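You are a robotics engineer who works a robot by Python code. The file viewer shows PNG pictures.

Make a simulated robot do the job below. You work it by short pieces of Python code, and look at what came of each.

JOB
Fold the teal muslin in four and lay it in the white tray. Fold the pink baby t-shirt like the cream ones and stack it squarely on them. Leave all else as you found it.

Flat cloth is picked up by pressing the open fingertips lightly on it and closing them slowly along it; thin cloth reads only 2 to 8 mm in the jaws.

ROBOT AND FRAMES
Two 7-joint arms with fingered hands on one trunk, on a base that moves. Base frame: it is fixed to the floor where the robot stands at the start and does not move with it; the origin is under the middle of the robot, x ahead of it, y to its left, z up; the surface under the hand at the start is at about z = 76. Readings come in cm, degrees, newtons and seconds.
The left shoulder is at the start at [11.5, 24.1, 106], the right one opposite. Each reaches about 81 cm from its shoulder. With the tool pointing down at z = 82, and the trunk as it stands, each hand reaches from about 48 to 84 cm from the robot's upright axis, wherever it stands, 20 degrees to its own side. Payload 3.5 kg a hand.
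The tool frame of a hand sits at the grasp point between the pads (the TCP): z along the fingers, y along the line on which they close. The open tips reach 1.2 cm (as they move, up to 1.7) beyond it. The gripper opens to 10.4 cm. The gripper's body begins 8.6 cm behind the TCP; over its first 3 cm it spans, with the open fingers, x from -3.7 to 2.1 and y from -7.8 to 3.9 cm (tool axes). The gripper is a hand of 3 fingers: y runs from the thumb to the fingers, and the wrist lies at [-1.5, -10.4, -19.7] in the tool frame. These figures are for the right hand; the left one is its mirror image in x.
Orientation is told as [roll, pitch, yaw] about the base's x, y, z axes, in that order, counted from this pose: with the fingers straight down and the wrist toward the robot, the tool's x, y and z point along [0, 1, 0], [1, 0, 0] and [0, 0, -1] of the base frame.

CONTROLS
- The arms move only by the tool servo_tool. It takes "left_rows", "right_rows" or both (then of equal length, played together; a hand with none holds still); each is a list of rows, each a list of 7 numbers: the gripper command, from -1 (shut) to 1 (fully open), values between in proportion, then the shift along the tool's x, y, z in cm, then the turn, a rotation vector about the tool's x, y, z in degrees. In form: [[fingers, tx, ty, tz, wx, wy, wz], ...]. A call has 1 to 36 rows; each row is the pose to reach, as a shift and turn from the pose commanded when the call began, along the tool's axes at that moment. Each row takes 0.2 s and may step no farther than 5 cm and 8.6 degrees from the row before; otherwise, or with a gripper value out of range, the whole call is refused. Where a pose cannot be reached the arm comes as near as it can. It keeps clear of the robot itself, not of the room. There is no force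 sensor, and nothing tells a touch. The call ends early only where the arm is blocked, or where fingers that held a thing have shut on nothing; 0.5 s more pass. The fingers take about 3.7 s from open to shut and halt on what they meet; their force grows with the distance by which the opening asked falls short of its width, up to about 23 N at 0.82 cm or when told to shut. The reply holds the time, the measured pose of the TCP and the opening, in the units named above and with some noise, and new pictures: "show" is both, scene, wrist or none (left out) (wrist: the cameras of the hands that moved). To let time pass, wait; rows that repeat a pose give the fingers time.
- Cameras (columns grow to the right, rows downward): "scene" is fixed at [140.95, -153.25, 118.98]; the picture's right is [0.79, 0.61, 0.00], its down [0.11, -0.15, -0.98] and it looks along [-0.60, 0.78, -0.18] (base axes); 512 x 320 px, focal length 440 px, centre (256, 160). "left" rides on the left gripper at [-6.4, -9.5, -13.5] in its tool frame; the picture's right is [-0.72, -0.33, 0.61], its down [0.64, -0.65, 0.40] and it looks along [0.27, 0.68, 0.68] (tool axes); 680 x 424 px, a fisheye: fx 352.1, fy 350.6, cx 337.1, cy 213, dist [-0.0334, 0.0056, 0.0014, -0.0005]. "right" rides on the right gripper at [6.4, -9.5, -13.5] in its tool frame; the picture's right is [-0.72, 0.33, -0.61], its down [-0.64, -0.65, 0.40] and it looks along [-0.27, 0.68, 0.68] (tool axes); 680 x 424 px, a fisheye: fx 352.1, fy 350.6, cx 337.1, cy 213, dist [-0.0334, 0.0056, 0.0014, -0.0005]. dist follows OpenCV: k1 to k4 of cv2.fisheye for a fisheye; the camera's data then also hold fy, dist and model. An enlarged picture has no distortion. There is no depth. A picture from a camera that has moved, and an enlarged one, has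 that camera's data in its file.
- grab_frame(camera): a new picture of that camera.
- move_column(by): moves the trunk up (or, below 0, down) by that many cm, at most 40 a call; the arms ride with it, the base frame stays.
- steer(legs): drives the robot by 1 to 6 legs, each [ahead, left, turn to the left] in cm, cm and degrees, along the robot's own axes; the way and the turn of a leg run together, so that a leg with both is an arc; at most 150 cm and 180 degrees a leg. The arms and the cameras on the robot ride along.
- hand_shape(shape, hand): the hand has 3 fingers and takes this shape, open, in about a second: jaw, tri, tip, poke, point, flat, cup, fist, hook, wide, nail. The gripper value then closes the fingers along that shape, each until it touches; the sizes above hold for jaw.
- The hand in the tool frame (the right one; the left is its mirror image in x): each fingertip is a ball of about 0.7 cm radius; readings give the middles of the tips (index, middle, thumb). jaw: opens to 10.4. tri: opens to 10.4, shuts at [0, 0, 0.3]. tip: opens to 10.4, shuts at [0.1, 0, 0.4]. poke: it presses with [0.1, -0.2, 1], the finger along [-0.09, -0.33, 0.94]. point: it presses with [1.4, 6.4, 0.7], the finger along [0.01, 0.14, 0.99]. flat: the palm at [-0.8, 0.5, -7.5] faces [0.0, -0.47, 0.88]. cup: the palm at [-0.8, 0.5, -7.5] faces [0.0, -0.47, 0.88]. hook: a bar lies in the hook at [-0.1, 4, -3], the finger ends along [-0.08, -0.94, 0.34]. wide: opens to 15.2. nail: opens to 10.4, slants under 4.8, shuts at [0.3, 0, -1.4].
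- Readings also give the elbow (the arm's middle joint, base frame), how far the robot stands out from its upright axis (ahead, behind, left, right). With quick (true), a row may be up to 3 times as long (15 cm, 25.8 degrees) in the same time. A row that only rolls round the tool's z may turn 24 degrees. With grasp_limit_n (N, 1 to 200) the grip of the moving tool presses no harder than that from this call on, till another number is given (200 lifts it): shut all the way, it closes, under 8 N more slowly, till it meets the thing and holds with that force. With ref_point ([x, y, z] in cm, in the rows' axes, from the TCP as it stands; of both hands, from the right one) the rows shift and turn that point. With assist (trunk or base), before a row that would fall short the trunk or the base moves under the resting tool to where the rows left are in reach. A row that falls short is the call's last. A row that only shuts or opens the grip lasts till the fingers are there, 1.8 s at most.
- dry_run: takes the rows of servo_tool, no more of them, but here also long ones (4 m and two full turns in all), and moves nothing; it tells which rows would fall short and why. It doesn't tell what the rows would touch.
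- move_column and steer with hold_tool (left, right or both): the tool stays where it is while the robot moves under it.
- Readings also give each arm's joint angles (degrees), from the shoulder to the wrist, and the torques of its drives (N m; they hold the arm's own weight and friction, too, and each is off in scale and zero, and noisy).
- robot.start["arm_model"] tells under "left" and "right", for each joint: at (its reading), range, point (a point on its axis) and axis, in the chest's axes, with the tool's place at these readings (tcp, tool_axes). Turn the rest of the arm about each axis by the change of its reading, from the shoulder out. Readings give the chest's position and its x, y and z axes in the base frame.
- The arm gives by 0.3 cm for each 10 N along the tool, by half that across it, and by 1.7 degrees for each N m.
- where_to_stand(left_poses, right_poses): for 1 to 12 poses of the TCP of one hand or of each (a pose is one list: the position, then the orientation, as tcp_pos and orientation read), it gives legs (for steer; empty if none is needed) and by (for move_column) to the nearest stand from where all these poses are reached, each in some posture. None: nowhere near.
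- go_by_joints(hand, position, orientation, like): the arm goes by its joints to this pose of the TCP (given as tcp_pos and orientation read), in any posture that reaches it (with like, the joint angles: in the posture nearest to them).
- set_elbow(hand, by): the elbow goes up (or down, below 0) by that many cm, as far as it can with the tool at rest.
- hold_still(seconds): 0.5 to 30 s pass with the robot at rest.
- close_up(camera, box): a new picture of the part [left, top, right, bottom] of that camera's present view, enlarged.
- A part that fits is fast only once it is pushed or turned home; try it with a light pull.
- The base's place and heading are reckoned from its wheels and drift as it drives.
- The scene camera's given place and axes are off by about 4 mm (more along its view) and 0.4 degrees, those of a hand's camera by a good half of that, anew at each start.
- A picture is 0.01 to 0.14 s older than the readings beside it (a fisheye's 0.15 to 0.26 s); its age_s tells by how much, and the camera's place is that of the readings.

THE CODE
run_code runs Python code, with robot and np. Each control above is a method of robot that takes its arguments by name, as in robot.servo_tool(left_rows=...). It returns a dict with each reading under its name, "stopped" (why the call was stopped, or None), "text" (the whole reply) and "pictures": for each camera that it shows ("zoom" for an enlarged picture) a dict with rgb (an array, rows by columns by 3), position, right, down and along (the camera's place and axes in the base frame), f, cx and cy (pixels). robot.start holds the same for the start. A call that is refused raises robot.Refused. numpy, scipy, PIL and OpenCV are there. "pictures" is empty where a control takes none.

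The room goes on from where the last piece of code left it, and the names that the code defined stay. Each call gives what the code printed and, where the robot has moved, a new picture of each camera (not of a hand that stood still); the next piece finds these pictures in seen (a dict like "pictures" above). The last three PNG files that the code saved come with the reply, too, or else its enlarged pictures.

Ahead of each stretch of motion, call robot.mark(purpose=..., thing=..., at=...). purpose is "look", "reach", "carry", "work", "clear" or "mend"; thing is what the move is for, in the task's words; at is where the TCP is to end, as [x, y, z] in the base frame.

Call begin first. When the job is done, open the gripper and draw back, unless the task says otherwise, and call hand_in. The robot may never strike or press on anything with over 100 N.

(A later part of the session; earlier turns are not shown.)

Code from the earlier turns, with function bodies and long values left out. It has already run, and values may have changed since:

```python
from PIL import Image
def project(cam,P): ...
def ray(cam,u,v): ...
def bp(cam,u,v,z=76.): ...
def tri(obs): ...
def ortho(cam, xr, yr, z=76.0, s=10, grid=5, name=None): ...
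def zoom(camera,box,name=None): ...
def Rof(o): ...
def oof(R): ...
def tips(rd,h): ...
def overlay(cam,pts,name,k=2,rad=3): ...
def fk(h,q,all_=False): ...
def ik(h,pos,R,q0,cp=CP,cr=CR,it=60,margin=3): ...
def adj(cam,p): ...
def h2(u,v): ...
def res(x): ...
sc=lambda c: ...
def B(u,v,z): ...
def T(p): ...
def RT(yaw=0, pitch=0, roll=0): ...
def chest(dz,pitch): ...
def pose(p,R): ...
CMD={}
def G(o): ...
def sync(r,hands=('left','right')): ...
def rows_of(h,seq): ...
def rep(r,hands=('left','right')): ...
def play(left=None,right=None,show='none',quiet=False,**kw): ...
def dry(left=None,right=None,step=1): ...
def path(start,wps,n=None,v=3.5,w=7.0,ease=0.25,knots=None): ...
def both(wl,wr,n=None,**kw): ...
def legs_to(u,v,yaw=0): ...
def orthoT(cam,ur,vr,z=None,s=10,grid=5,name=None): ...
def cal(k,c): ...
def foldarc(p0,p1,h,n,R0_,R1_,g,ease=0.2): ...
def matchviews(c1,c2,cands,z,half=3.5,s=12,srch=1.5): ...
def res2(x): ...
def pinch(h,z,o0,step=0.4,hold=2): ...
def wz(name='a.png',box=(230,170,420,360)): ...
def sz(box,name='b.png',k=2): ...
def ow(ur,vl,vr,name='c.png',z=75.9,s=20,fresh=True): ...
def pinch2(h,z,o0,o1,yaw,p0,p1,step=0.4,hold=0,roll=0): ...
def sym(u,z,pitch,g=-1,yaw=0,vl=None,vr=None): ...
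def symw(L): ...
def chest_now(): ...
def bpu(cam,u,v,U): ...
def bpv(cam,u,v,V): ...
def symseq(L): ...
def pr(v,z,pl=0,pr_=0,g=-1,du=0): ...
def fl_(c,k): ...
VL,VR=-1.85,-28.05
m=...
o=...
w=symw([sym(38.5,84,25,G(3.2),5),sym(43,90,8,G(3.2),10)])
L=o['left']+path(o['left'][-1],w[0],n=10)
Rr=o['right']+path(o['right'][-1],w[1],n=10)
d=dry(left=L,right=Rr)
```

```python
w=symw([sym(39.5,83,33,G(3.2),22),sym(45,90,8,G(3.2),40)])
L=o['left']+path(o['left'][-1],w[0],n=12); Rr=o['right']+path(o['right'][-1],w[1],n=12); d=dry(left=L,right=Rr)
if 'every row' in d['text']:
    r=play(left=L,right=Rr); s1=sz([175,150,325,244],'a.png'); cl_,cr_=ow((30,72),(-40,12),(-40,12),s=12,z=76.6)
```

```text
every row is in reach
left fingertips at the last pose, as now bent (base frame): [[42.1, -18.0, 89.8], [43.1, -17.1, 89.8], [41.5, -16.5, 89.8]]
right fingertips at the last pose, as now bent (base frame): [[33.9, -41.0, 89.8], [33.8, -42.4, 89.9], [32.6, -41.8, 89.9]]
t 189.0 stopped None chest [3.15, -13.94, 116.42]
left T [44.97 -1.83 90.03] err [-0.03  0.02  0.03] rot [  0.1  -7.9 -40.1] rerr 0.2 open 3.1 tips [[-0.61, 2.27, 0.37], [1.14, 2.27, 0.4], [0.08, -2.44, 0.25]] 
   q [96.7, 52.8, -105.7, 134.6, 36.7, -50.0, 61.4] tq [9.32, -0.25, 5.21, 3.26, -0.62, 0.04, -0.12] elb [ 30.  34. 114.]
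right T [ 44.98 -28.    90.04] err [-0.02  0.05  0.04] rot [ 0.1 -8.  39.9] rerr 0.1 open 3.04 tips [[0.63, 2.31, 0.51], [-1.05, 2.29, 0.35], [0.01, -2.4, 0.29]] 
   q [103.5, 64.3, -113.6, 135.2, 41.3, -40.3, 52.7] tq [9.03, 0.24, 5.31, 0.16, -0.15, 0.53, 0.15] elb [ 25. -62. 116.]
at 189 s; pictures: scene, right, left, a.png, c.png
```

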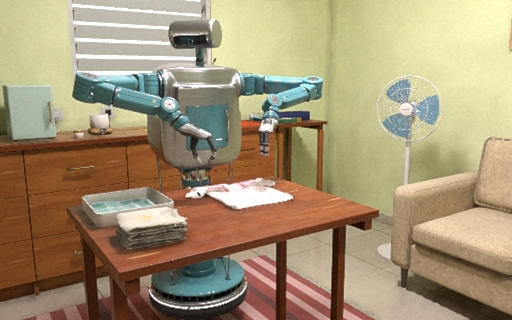

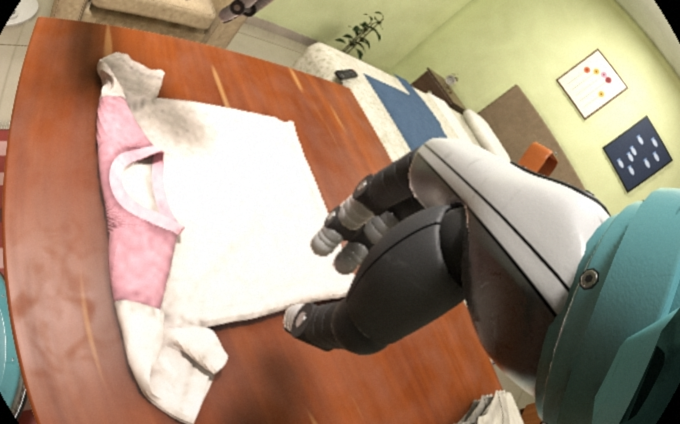

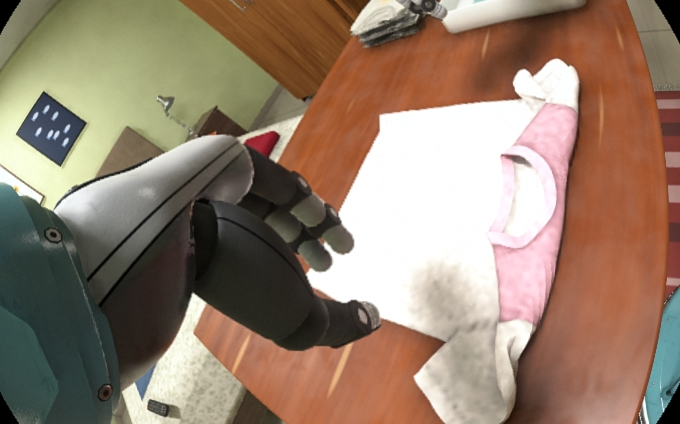

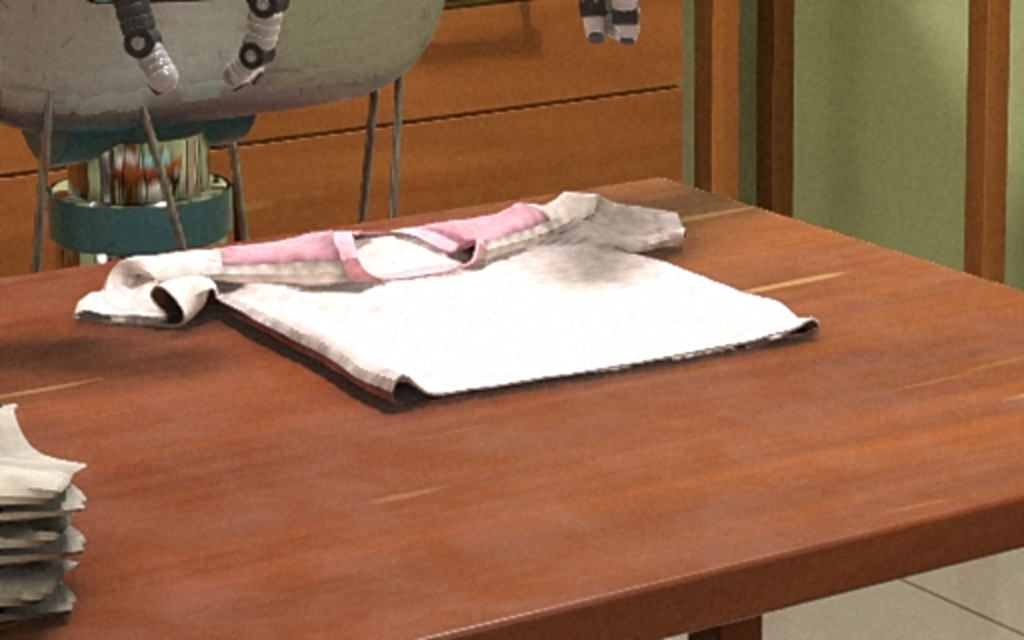

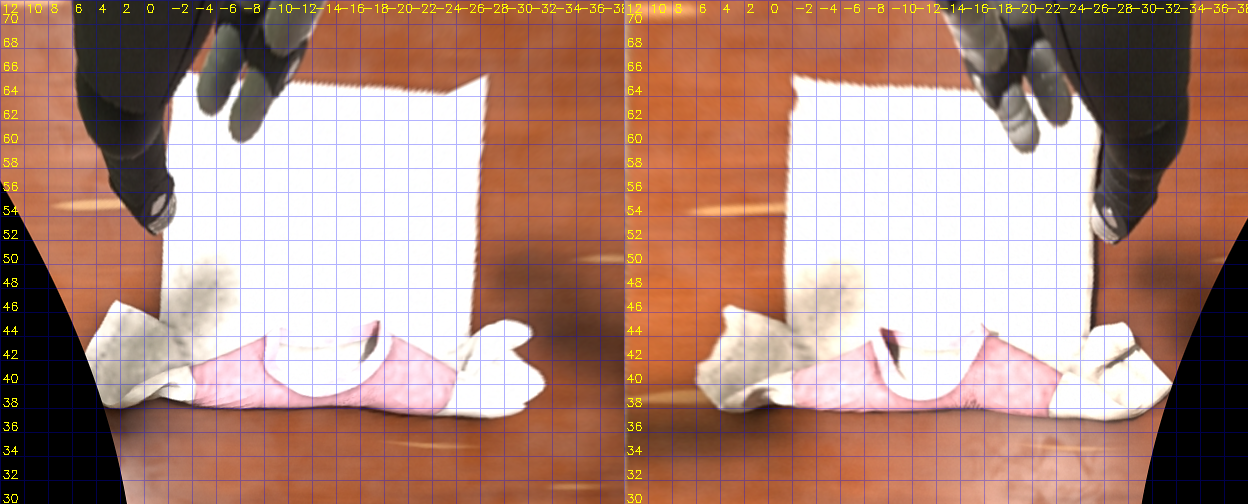

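```python
x1=zoom('right',[70,110,240,330]); x2=zoom('left',[430,90,610,330]); Image.fromarray(np.hstack([x1['rgb'],x2['rgb']])).save('a.png')
s2=sz([205,172,262,200],'b.png')
x3=zoom('right',[90,280,250,424]); x4=zoom('left',[400,290,560,424]); Image.fromarray(np.hstack([x3['rgb'],x4['rgb']])).save('c.png')
```

```text
at 189 s; pictures: a.png, b.png, c.png
```

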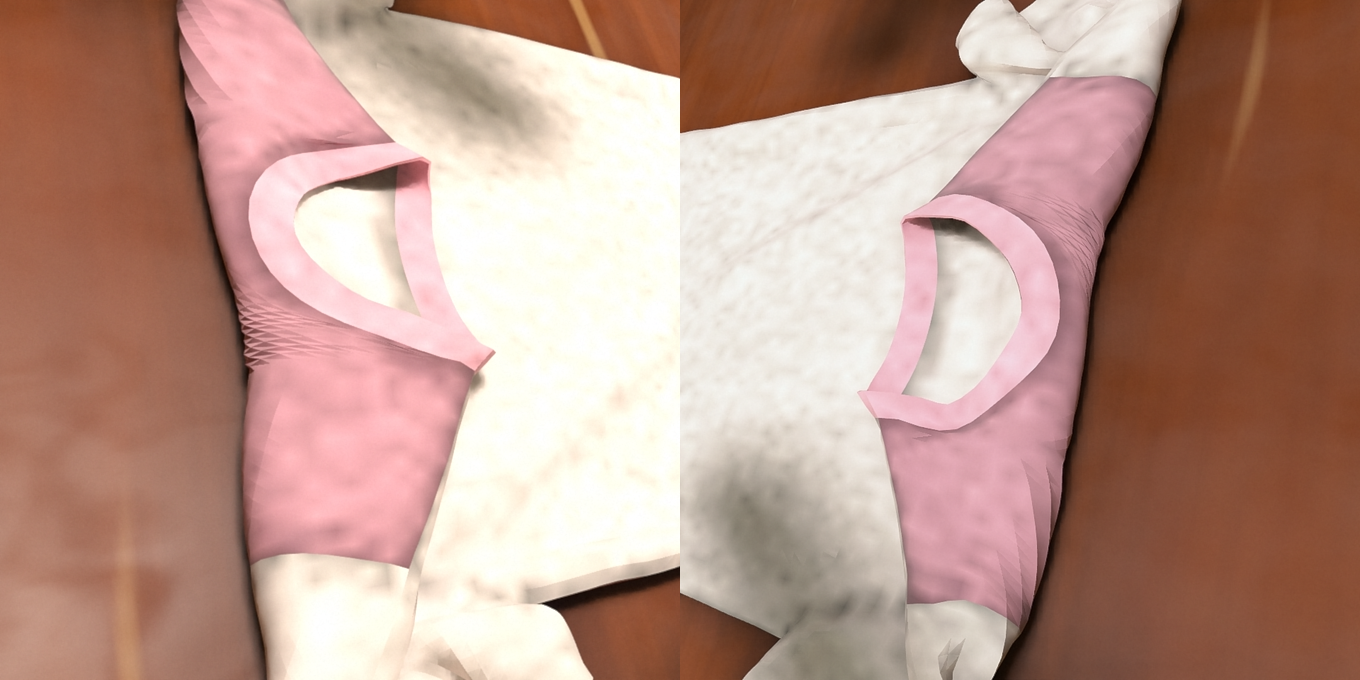

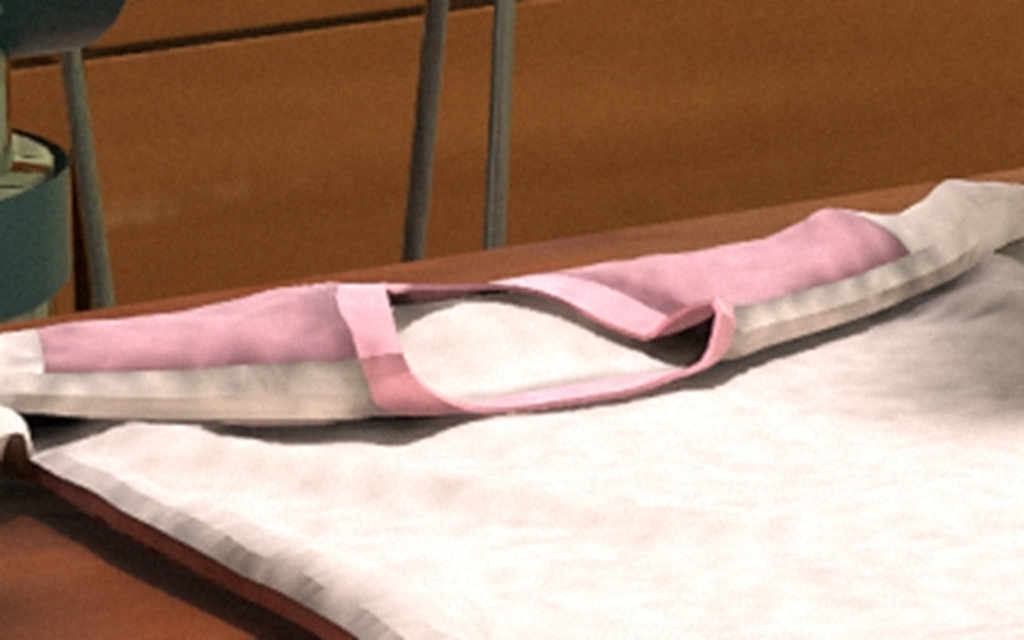

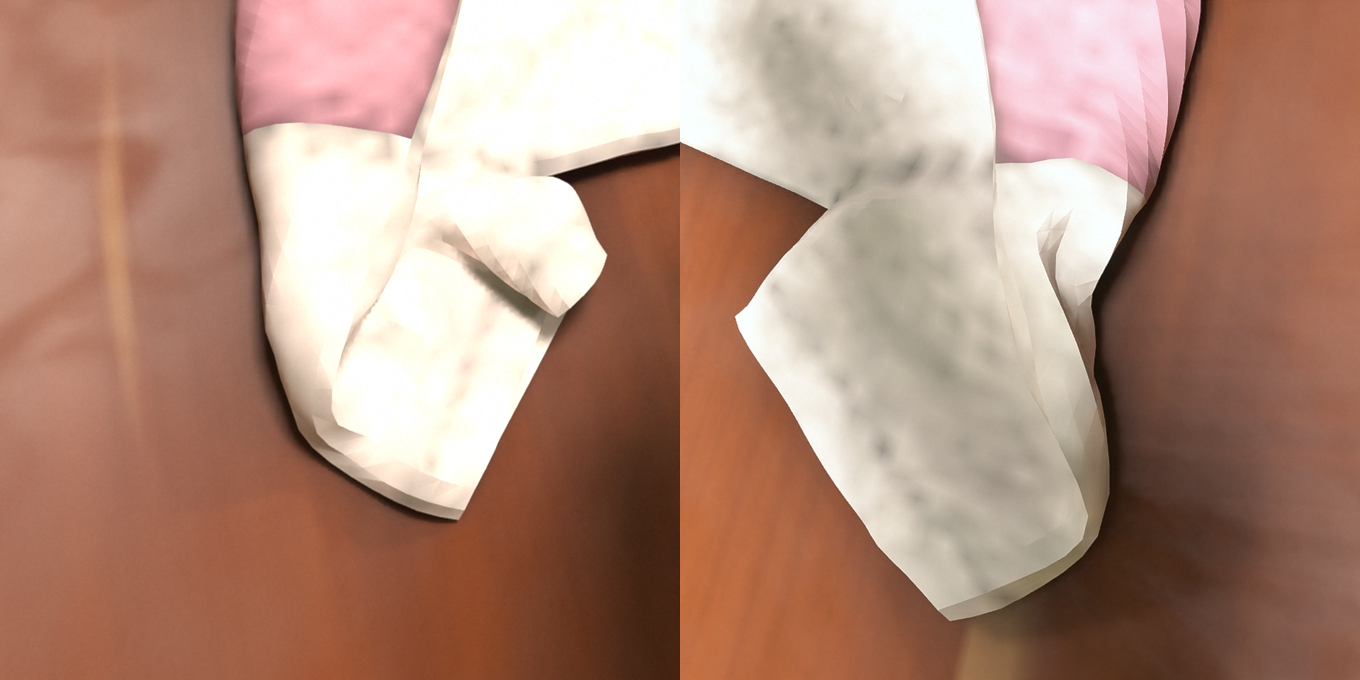

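```python
A,Bc=cal('right',x1),cal('left',x2)
for n,p,q in [('neckL',(429,160),(180,392)),('neckR',(493,352),(223,217)),('seamR edge',(409,568),(371,77)),('seamR roll',(251,563),(477,93)),('bandL',(393,142),(197,417)),('bandR',(473,370),(250,201))]:
    X,e=tri([(A,*p),(Bc,*q)]); print(n,T(X).round(1),e)
print('seamL edge',T(bp(Bc,226,603,78)).round(1),T(bp(Bc,326,615,77.5)).round(1))
VL,VR=-6.4,-22.2
w=symw([sym(41.5,82,0,yaw=12),sym(41.5,77.8,0,yaw=12),sym(40,85,8,yaw=20),sym(37,82,12,yaw=25),sym(33.5,77.8,15,yaw=30),sym(32.5,79,15,yaw=30),sym(33,85,5,yaw=45)])
_=dry(left=w[0],right=w[1])
```

```text
neckL [ 44.2 -10.5  78. ] [0.04 0.04]
neckR [ 44.5 -18.5  78. ] [0.06 0.06]
seamR edge [ 40.5 -24.9  77.7] [0.01 0.01]
seamR roll [ 37.2 -23.6  77.1] [0.05 0.05]
bandL [43.3 -9.6 77.8] [0.14 0.14]
bandR [ 43.6 -19.1  78. ] [0.03 0.03]
seamL edge [41.  -3.4 78. ] [38.5 -4.  77.5]
left hand would fall short: row 6, 7 (row 6: the arm would meet the robot's body; short by 0.9 cm and 0.0 degrees; the last pose is in reach with the trunk moved by 5.0 cm; with assist the robot looks for a place from which the rows are in reach)
right hand would fall short: row 7 (row 7: joint 4 at its end (1 is at the shoulder); short by 5.8 cm and 17.0 degrees; the last pose is in reach with the trunk moved by 5.0 cm; with assist the robot looks for a place from which the rows are in reach)
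left fingertips at the last pose, as now bent (base frame): [[29.3, -19.5, 84.8], [30.9, -18.8, 84.8], [27.9, -15.0, 84.5]]
right fingertips at the last pose, as now bent (base frame): [[25.4, -30.5, 84.8], [26.1, -32.1, 84.8], [21.4, -33.0, 84.5]]
at 189 s; pictures: scene
```

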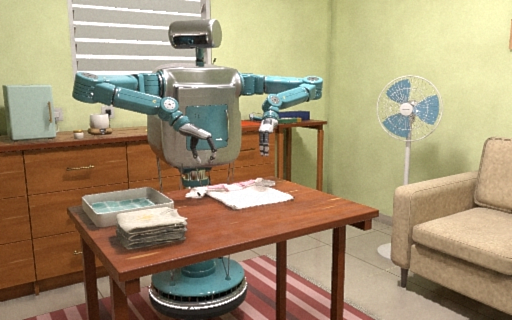

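```python
robot.mark(purpose='reach',thing='pink baby t-shirt: turned-back neck end',at=list(B(41.5,-22.2,77.9)))
r=robot.steer(legs=legs_to(-5,-14.4)); sync(r); print(T(r['robot x, y, heading'][:2]+[0]),r['robot x, y, heading'])
r=play(**both(*symw([sym(41.5,83,-6,G(3.0),12)]),n=7))
cl_,cr_=ow((32,52),(-30,4),(-30,4),s=18,z=77.8)
```

```text
[ -4.52801522 -14.67115804   0.        ] [-9.23, -12.27, -20.3]
t 192.1 stopped None chest [-3.97, -13.71, 116.36]
left T [41.54 -6.41 82.93] err [ 0.04 -0.01 -0.07] rot [  0.1   6.  -11.8] rerr 0.2 open 2.94 tips [[-0.62, 2.21, 0.37], [1.09, 2.21, 0.32], [-0.02, -2.2, 0.28]] 
   q [89.2, 32.2, -103.3, 115.9, 42.0, -71.3, 83.5] tq [12.31, -0.04, 5.42, 3.05, -0.6, 0.02, -0.2] elb [ 29.  24. 111.]
right T [ 41.5  -22.15  83.04] err [-0.    0.05  0.04] rot [ 0.   6.2 11.8] rerr 0.3 open 2.88 tips [[0.62, 2.24, 0.36], [-1.11, 2.19, 0.37], [-0.09, -2.31, 0.27]] 
   q [92.4, 31.6, -106.7, 116.0, 43.2, -69.4, 85.6] tq [12.21, 0.34, 5.67, 0.42, -0.5, 0.01, 0.24] elb [ 30. -52. 112.]
at 192 s; pictures: scene, right, left, c.png
```

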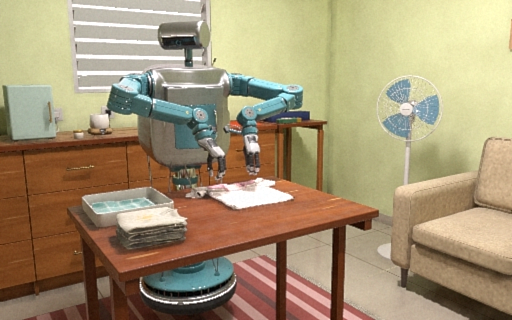

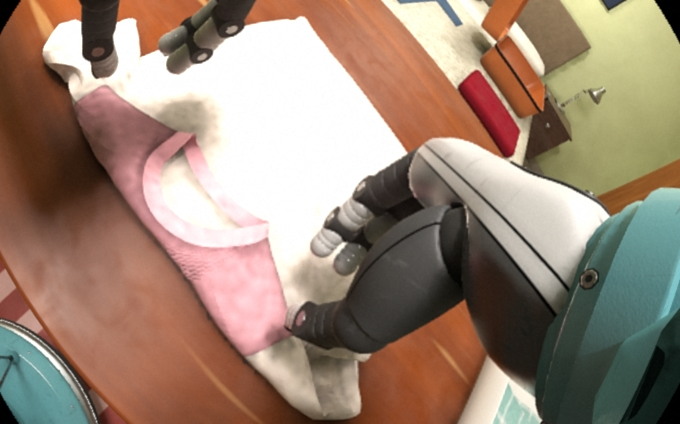

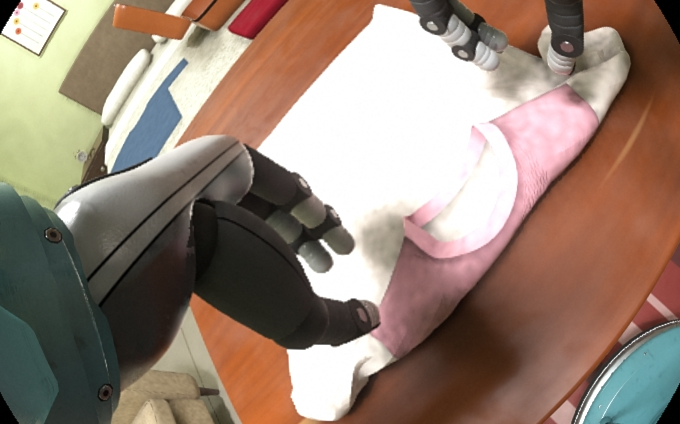

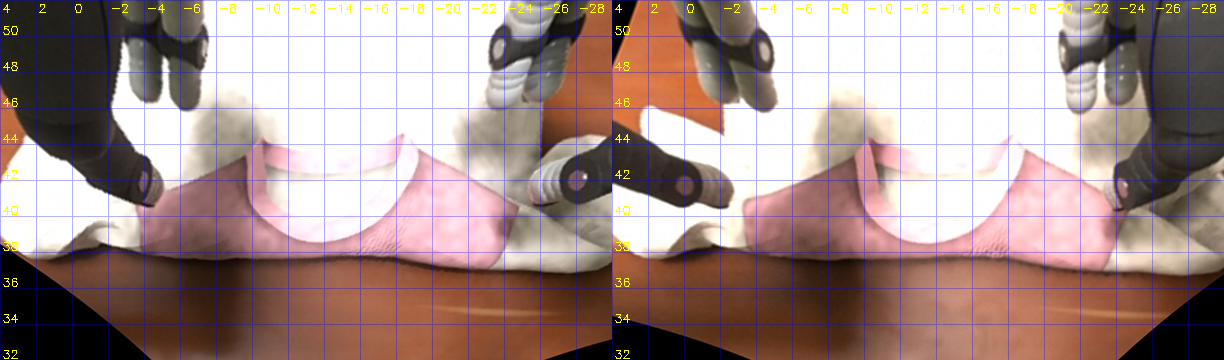

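```python
VL,VR=-6.6,-22.1
m=both(*symw([sym(41.7,77.9,-8,G(3.0),12)]),n=5,ease=0.4)
c=symseq([sym(41.7,77.9-0.2*k,-8+4*k,G(o),12) for o,k in zip(np.linspace(3,0,8)[1:],np.linspace(0,1,8)[1:])]+[sym(41.7,77.7,-4,-1,12)]*2)
r=play(left=m['left']+c['left'],right=m['right']+c['right']); _=wz(box=(200,150,420,370)); s2=sz([195,160,275,210],'b.png')
```

```text
t 195.4 stopped None chest [-4.02, -13.69, 116.51]
left T [41.73 -6.6  77.7 ] err [ 0.03 -0.    0.  ] rot [ -0.1   4.  -11.9] rerr 0.1 open 0.43 tips [[-0.16, 1.12, 0.43], [1.09, 0.52, 0.06], [0.14, -0.28, 0.08]] 
   q [81.7, 30.8, -105.5, 110.9, 31.5, -67.3, 85.8] tq [11.97, 0.4, 5.18, 3.7, -0.6, -0.14, -0.18] elb [ 29.  23. 107.]
right T [ 41.66 -22.07  77.66] err [-0.04  0.03 -0.04] rot [-0.1  4.3 11.9] rerr 0.3 open 0.22 tips [[1.05, 0.5, 0.34], [-1.17, 0.37, 0.05], [-0.12, 0.11, -0.1]] 
   q [85.3, 29.9, -109.8, 110.9, 32.8, -65.6, 88.7] tq [12.14, 0.75, 5.79, 0.89, -0.38, 0.09, 0.21] elb [ 29. -51. 109.]
at 196 s; pictures: scene, right, left, a.png, b.png
```

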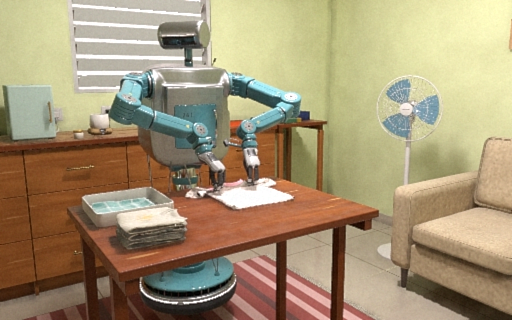

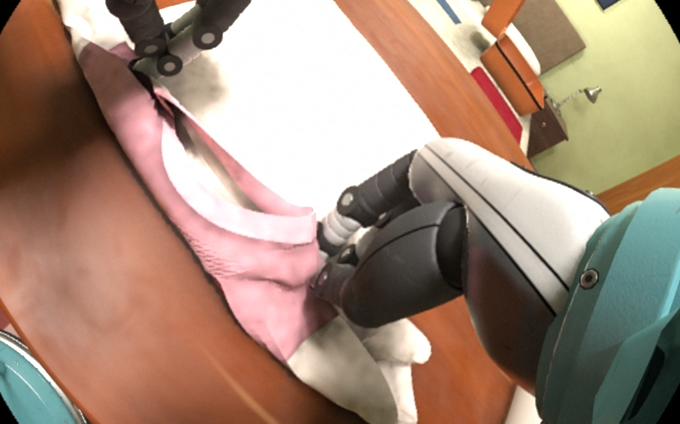

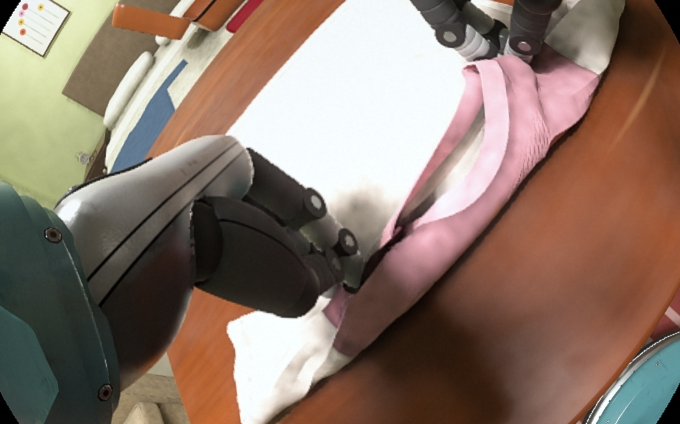

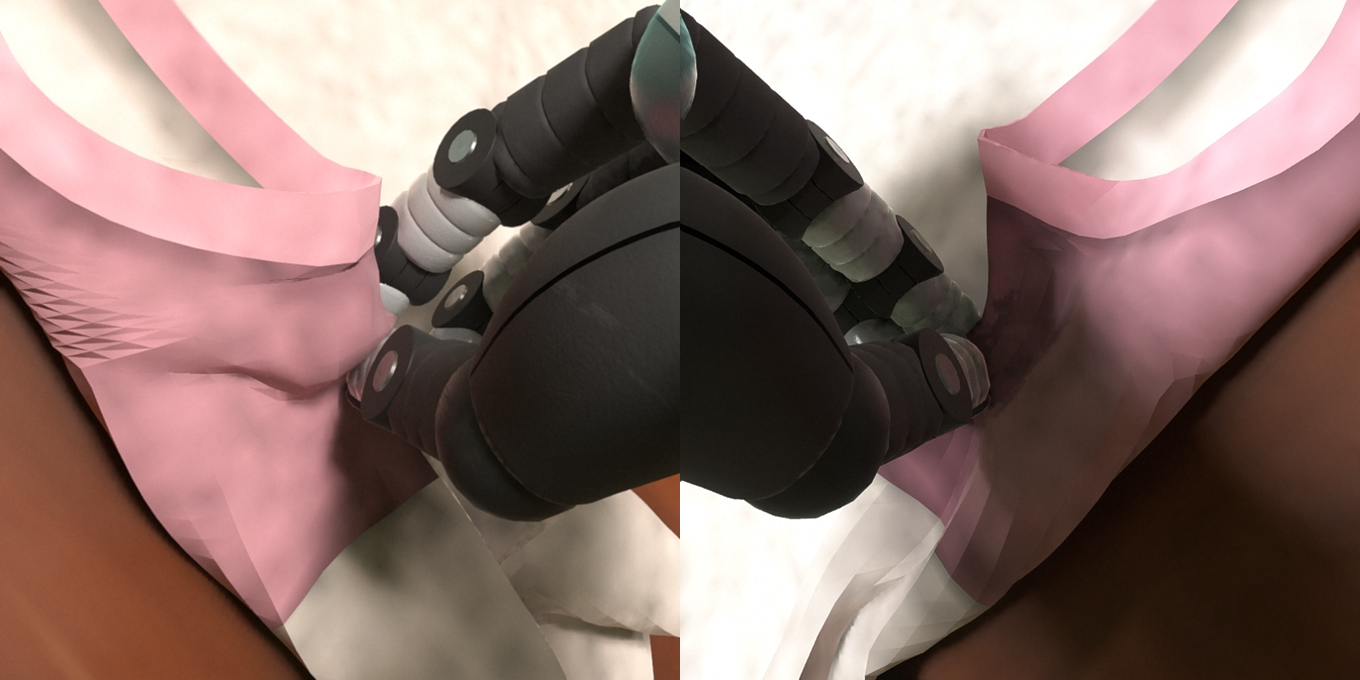

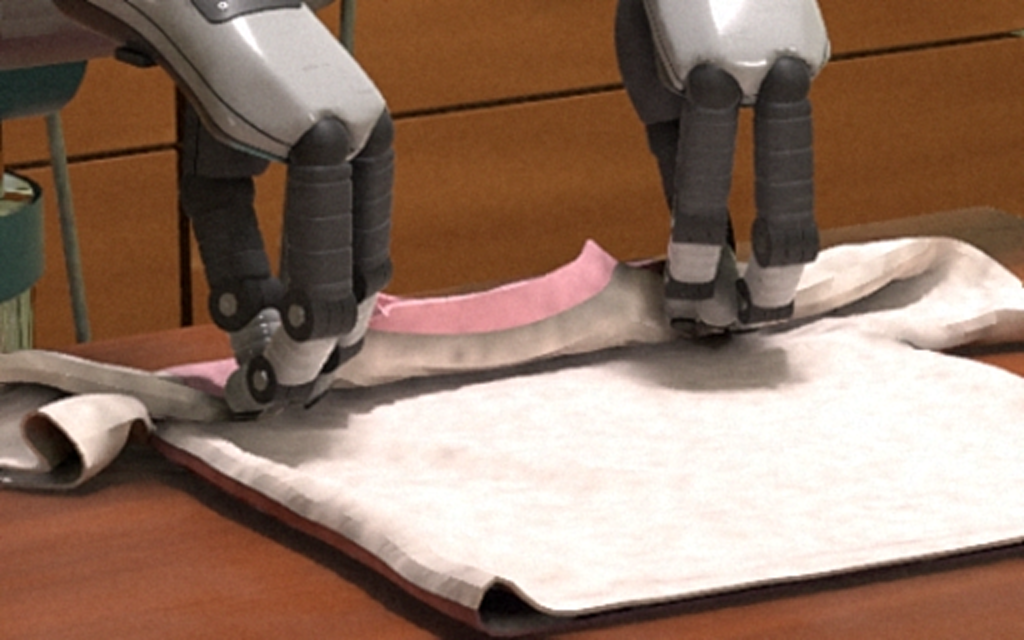

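```python
robot.mark(purpose='work',thing='pink baby t-shirt: turn the neck end open',at=list(B(33.5,VR,77.8)))
r=play(**both(*symw([sym(40.8,80.2,0,-1,12),sym(39,82.2,6,-1,12)]),n=6)); _=wz(box=(200,150,420,370)); s2=sz([185,155,285,217],'b.png')
```

```text
STOPPED clock: 196.7
left_tcp_pos: [36.95, -20.29, 77.79]
left_orientation: [-0.1, 4.0, -31.8]
left_opening: 0.0
left_shape: jaw
left_fingertips: [[-0.86, -0.34, -0.06], [1.08, 0.27, 0.22], [-0.06, 0.98, -0.41]]
left_joint angles: [81.7, 31.0, -105.5, 111.3, 31.6, -67.4, 85.9]
left_joint torques: [12.49, 0.71, 5.66, 4.07, -0.61, -0.14, -0.1]
left_elbow: [34.71, 11.9, 107.2]
right_tcp_pos: [31.74, -34.92, 77.77]
right_orientation: [0.2, 3.9, -7.9]
right_opening: 0.15
right_shape: jaw
right_fingertips: [[1.1, 0.41, 0.26], [-1.16, 0.4, 0.21], [-0.05, 0.2, -0.1]]
right_joint angles: [85.2, 30.3, -109.7, 111.3, 32.3, -65.4, 89.0]
right_joint torques: [11.78, 0.65, 5.74, 0.6, -0.46, 0.15, 0.22]
right_elbow: [10.1, -58.0, 108.6]
left joints allow a turn about the tool's z of: [50.0, -120.0]
right joints allow a turn about the tool's z of: [120.0, -50.0]
trunk travel left (down, up): [-25.9, 49.5]
robot x, y, heading: [-9.27, -12.27, -20.3]
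stands out: [52.0, 24.0, 44.0, 44.0]
chest position: [-4.02, -13.71, 116.5]
chest axes: [[0.9283, -0.3345, -0.1625], [0.339, 0.9408, 0.0001], [0.1528, -0.0552, 0.9867]]
stopped in row 1 (left hand): the held thing left the tool; the commanded pose is now the measured one
t 196.7 stopped stopped in row 1 (left hand): the held thing left the tool; the commanded pose is now the measured one chest [-4.02, -13.71, 116.5]
left T [41.64 -6.57 77.79] err [ 2.64  0.03 -4.41] rot [ -0.1   4.  -12. ] rerr 10.0 open 0.0 tips [[-0.86, -0.34, -0.06], [1.08, 0.27, 0.22], [-0.06, 0.98, -0.41]] 
   q [81.7, 31.0, -105.5, 111.3, 31.6, -67.4, 85.9] tq [12.49, 0.71, 5.66, 4.07, -0.61, -0.14, -0.1] elb [ 29.  23. 107.]
right T [ 41.69 -22.1   77.77] err [ 2.69 -0.   -4.43] rot [ 0.2  3.9 11.9] rerr 9.9 open 0.15 tips [[1.1, 0.41, 0.26], [-1.16, 0.4, 0.21], [-0.05, 0.2, -0.1]] 
   q [85.2, 30.3, -109.7, 111.3, 32.3, -65.4, 89.0] tq [11.78, 0.65, 5.74, 0.6, -0.46, 0.15, 0.22] elb [ 29. -51. 109.]
at 197 s; pictures: scene, a.png, b.png
```

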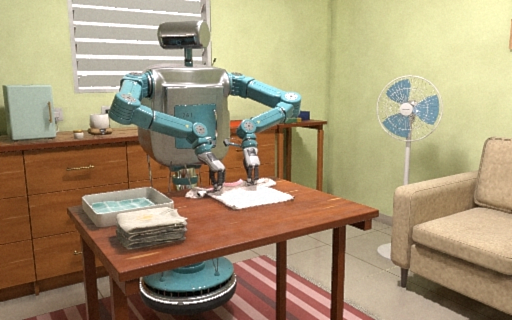

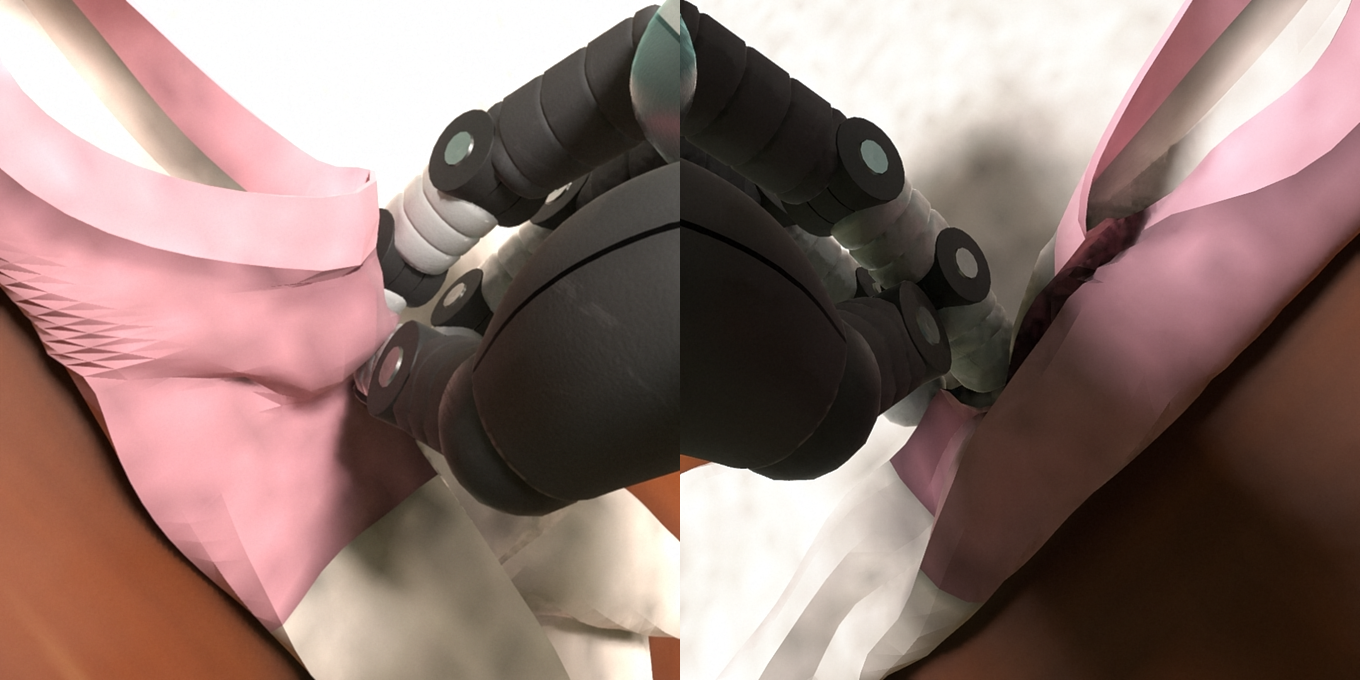

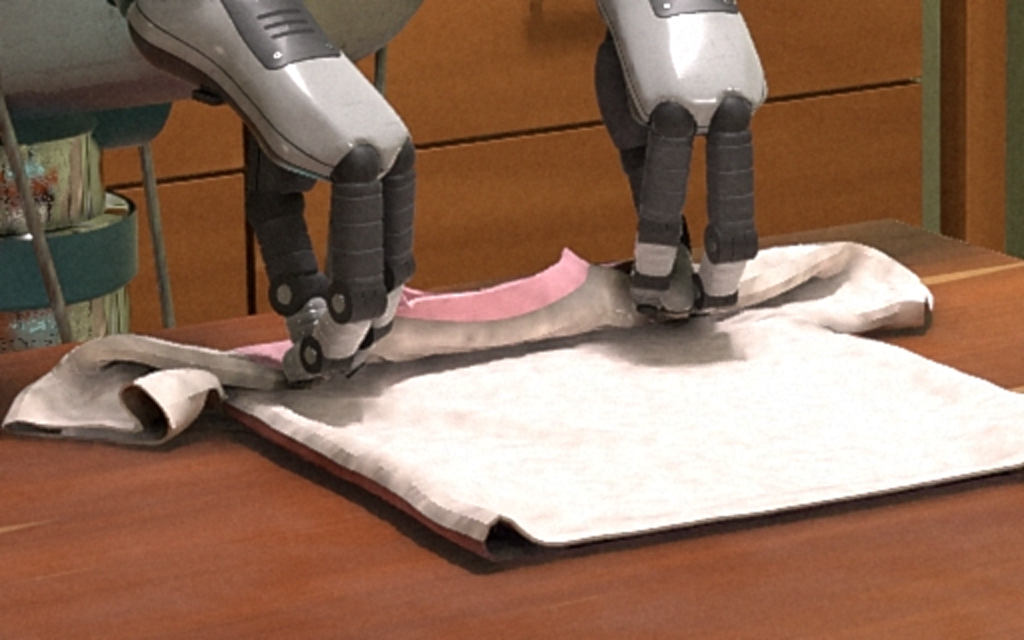

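```python
robot.mark(purpose='mend',thing='pink baby t-shirt: take the upright neck band',at=list(B(41.5,-12,79)))
wl=[(B(41.9,-6.3,80.5),RT(-14,-2),G(0.6)),(B(41.8,-7.5,84.5),RT(-22,2),G(2.2)),(B(41.3,-11,85),RT(-30,3),G(3.0))]
r=play(left=path(CMD['left'],wl,n=10)); s2=sz([195,160,275,210],'b.png')
x1=zoom('right',[110,60,330,300]); x2=zoom('left',[290,130,520,370]); Image.fromarray(np.hstack([x1['rgb'],x2['rgb']])).save('a.png')
```

```text
t 199.6 stopped None chest [-4.02, -13.7, 116.52]
left T [ 41.31 -10.98  84.98] err [ 0.01  0.02 -0.02] rot [  0.   -3.  -30.1] rerr 0.1 open 3.16 tips [[-0.61, 2.24, 0.33], [1.13, 2.14, 0.37], [0.06, -2.39, 0.22]] 
   q [89.0, 31.5, -103.3, 118.8, 33.7, -62.0, 74.1] tq [11.76, -0.65, 5.77, 3.3, -0.59, -0.05, -0.07] elb [ 29.  23. 111.]
at 200 s; pictures: scene, left, b.png, a.png
```

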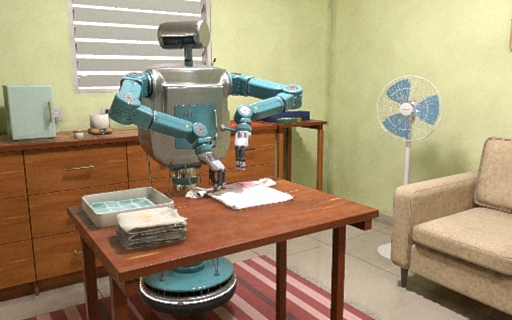

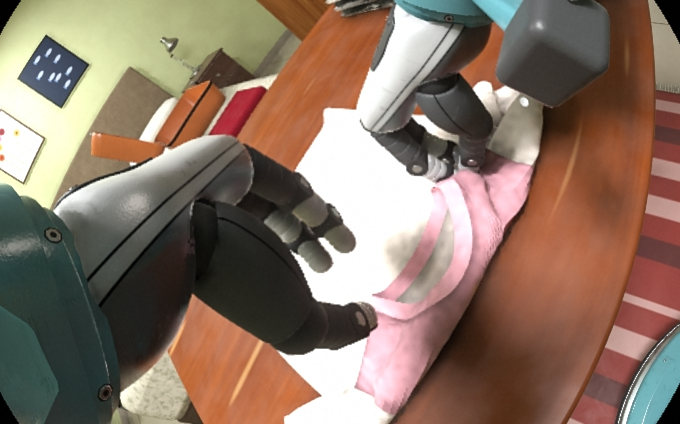

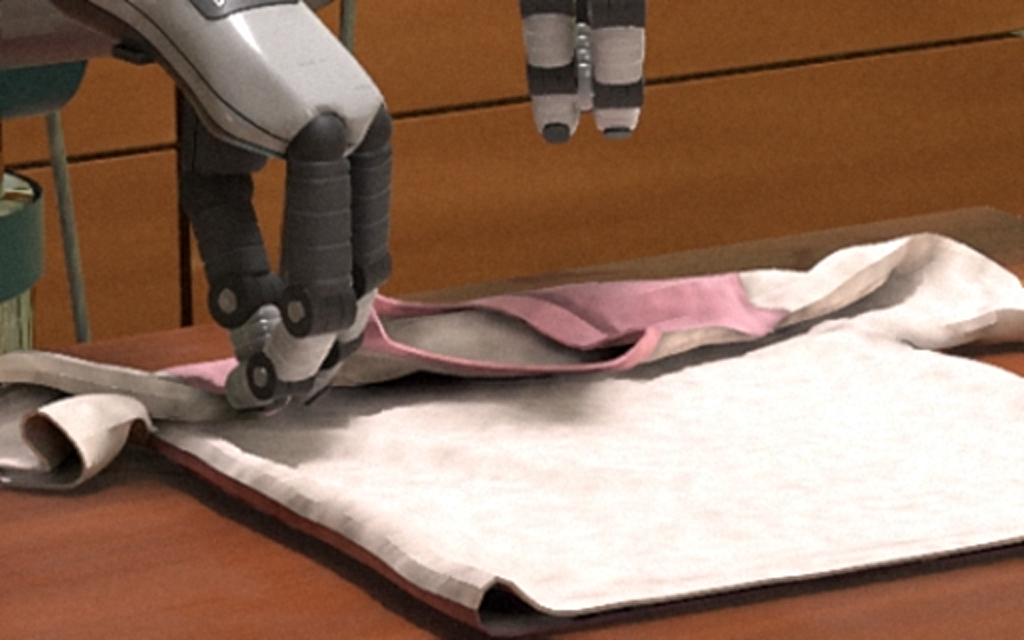

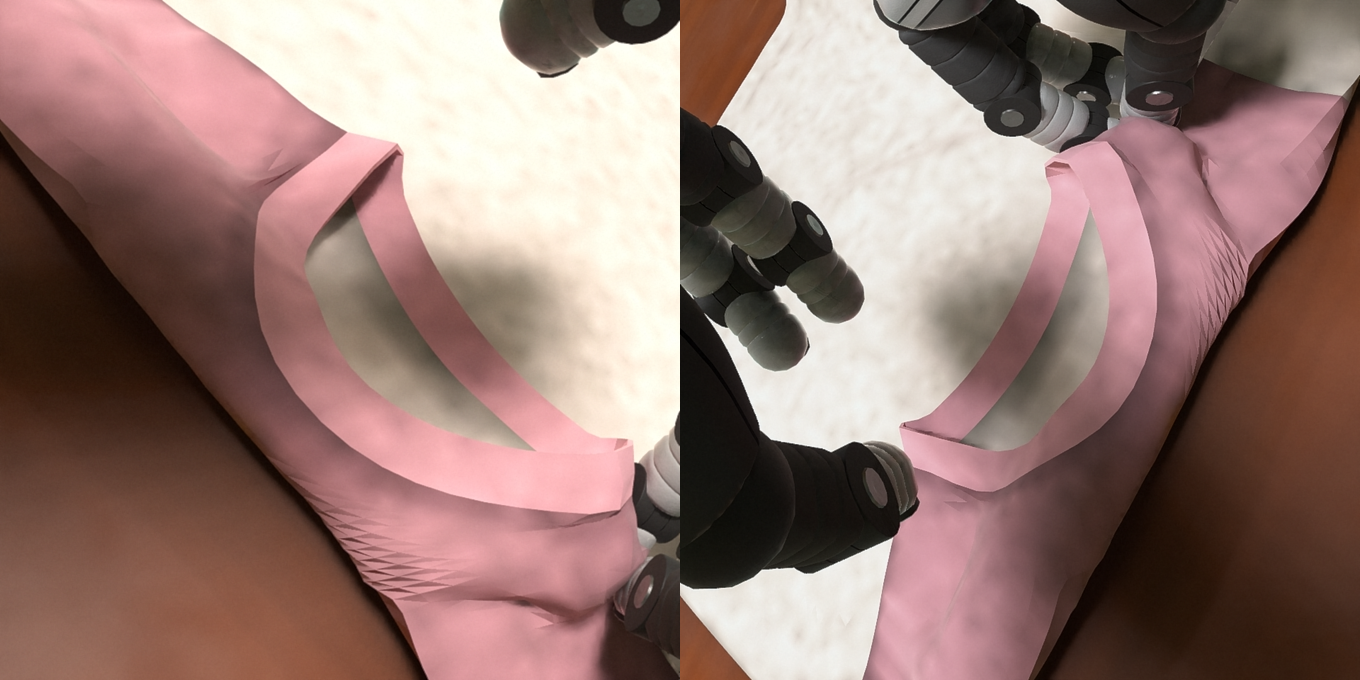

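```python
A,Bc=cal('right',x1),cal('left',x2); S2=sc(s2)
for n,p,q in [('neckL',(400,148),(221,427)),('neckR',(631,441),(367,168))]:
    X,e=tri([(A,*p),(Bc,*q)]); print(n,T(X).round(1),e,(project(S2,X)*2).round())
edgeB=np.array([(250,412),(290,365),(322,312),(345,255),(365,200)],float)
from scipy.interpolate import interp1d
tt=np.linspace(0,4,200); EB=interp1d(range(5),edgeB.T,kind='cubic')(tt).T
for p in [(408,205),(435,270),(480,335),(530,390),(580,430)]:
    best=min((tri([(A,*p),(Bc,*q)]) for q in EB),key=lambda t:t[1].sum()); print(p,T(best[0]).round(1),best[1],(project(S2,best[0])*2).round())
```

```text
neckL [ 44.7 -10.5  77.9] [0.01 0.01] [657. 337.]
neckR [ 43.6 -19.2  78.8] [0.06 0.06] [385. 341.]
(408, 205) [ 43.8 -11.8  78. ] [0. 0.] [603. 335.]
(435, 270) [ 43.6 -13.3  77.6] [0.09 0.09] [558. 354.]
(480, 335) [ 48.1 -14.   71.3] [0.09 0.09] [616. 595.]
(530, 390) [ 48.1 -16.5  71.3] [0. 0.] [545. 608.]
(580, 430) [ 46.  -18.4  74.6] [0. 0.] [450. 492.]
at 200 s; pictures: none, as the robot has not moved
```

```python
def tcp_for_fingers(F,R,o): return np.array(F)-R@np.array([0,o/2+0.7,0.4])
Rh=RT(-42,-14)
k1=(tcp_for_fingers(B(45.3,-14.0,80.5),Rh,8),Rh,G(8)); k2=(tcp_for_fingers(B(45.3,-14.0,77.1),Rh,8),Rh,G(8)); k3=(tcp_for_fingers(B(42.6,-14.0,77.15),Rh,8),Rh,G(8))
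s_=path(CMD['left'],[k1],n=9); s_+=path(s_[-1],[k2],n=4); s_+=path(s_[-1],[k3],n=5)
d=dry(left=s_)
if 'every row' in d['text']:
    r=play(left=s_); s2=sz([195,160,275,210],'b.png')
    x1=zoom('right',[110,60,330,300]); x2=zoom('left',[270,120,500,360]); Image.fromarray(np.hstack([x1['rgb'],x2['rgb']])).save('a.png')
```

```text
every row is in reach
left fingertips at the last pose, as now bent (base frame): [[33.7, -25.7, 77.8], [35.2, -24.9, 77.8], [32.2, -21.5, 79.1]]
t 203.6 stopped None chest [-4.02, -13.7, 116.53]
left T [ 39.29 -10.94  78.68] err [0.01 0.07 0.  ] rot [  0.   13.8 -42.1] rerr 0.2 open 7.84 tips [[-0.68, 4.63, 0.35], [1.08, 4.59, 0.39], [0.01, -4.77, 0.26]] 
   q [90.1, 23.5, -109.7, 103.9, 56.1, -53.8, 51.8] tq [12.59, 0.19, 5.78, 3.04, -0.23, 0.16, -0.14] elb [ 31.  19. 111.]
at 204 s; pictures: scene, left, b.png, a.png
```

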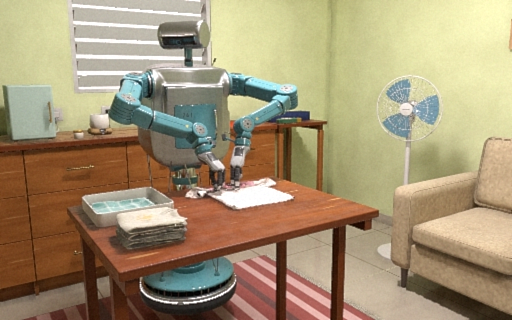

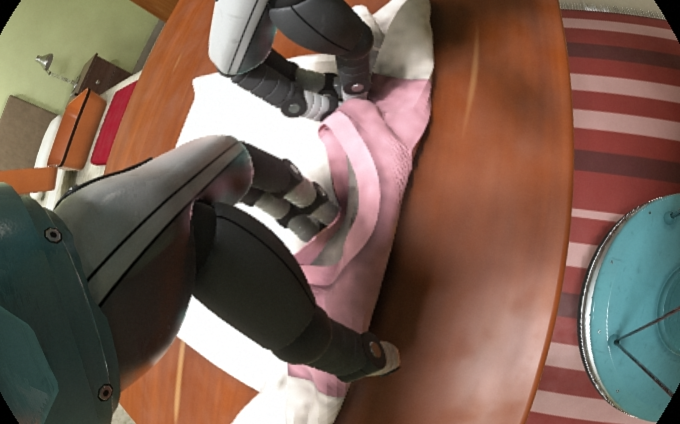

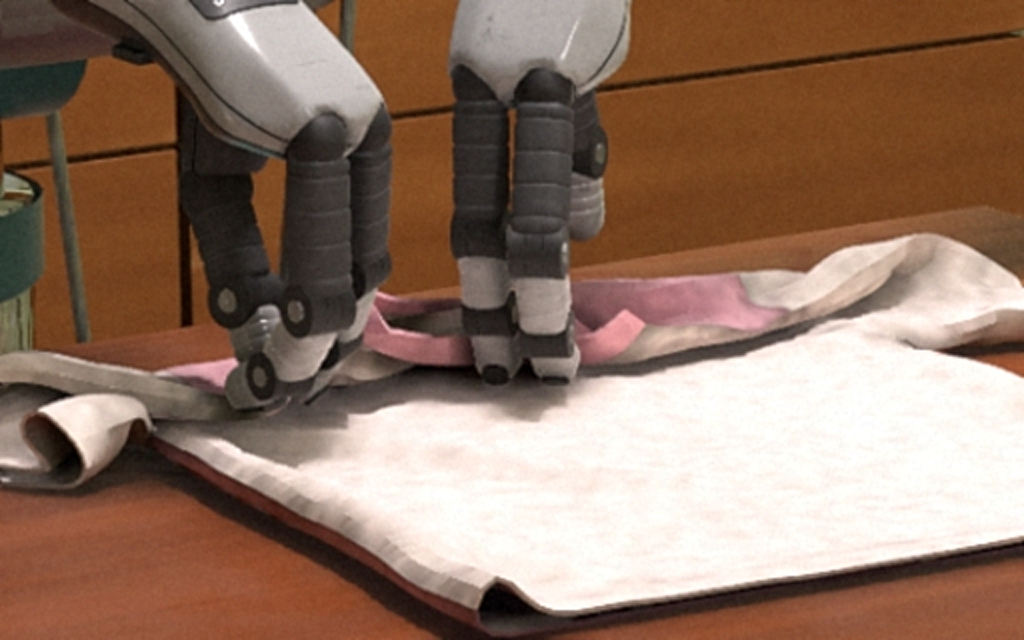

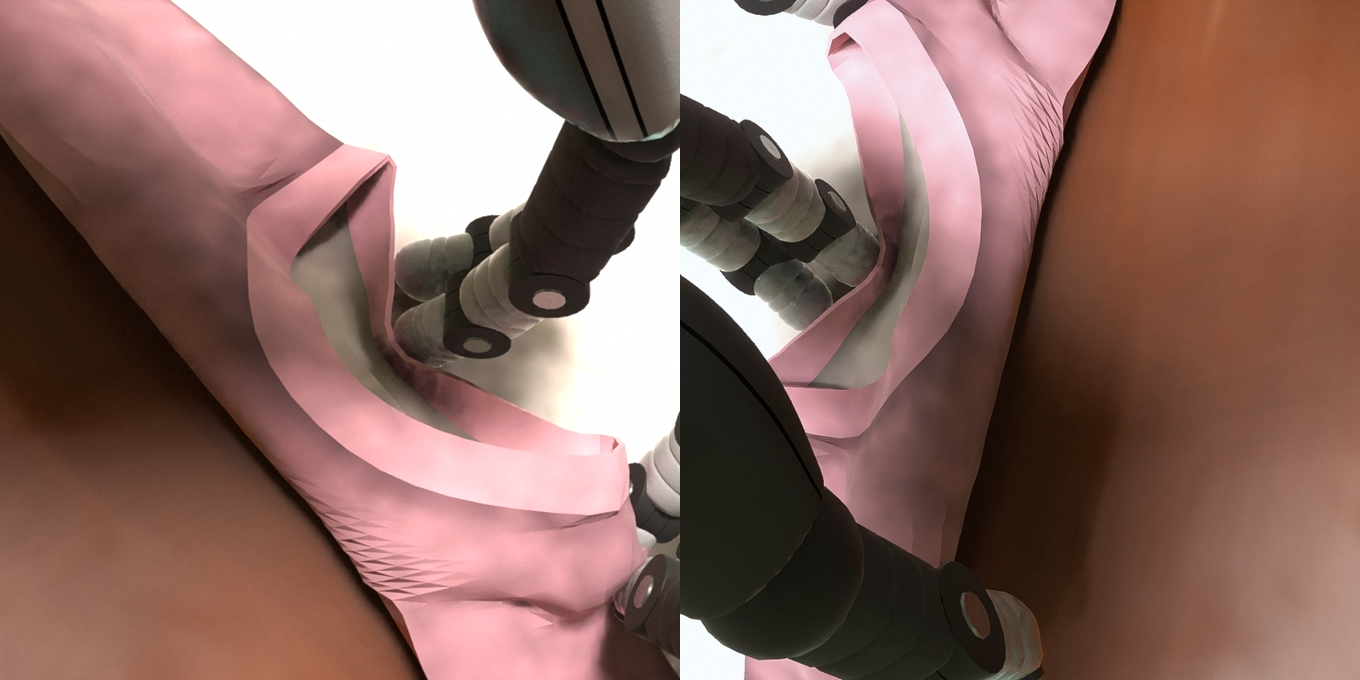

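```python
import inspect
print({h:(np.round(T(CMD[h][0]),2), CMD[h][2]) for h in CMD})
```

```text
{'left': (array([ 39.28, -11.01,  78.68]), np.float64(0.5384615384615383)), 'right': (array([ 41.69, -22.1 ,  77.77]), np.float64(-1.0))}
at 204 s; pictures: none, as the robot has not moved
```

```python
cs=robot.grab_frame(camera='scene')['pictures']['scene']
print(project(sc(cs),B(42,-15,78)) if True else None)
a,b=wz('a.png',(200,130,470,400))
c=sz((215,130,345,210),'b.png')
cl=robot.grab_frame(camera='left')['pictures']['left']; cr=robot.grab_frame(camera='right')['pictures']['right']
Image.fromarray(np.hstack([cl['rgb'],cr['rgb']])).save('c.png')
```

```text
[232.69815868 186.30676979]
at 204 s; pictures: a.png, b.png, c.png
```

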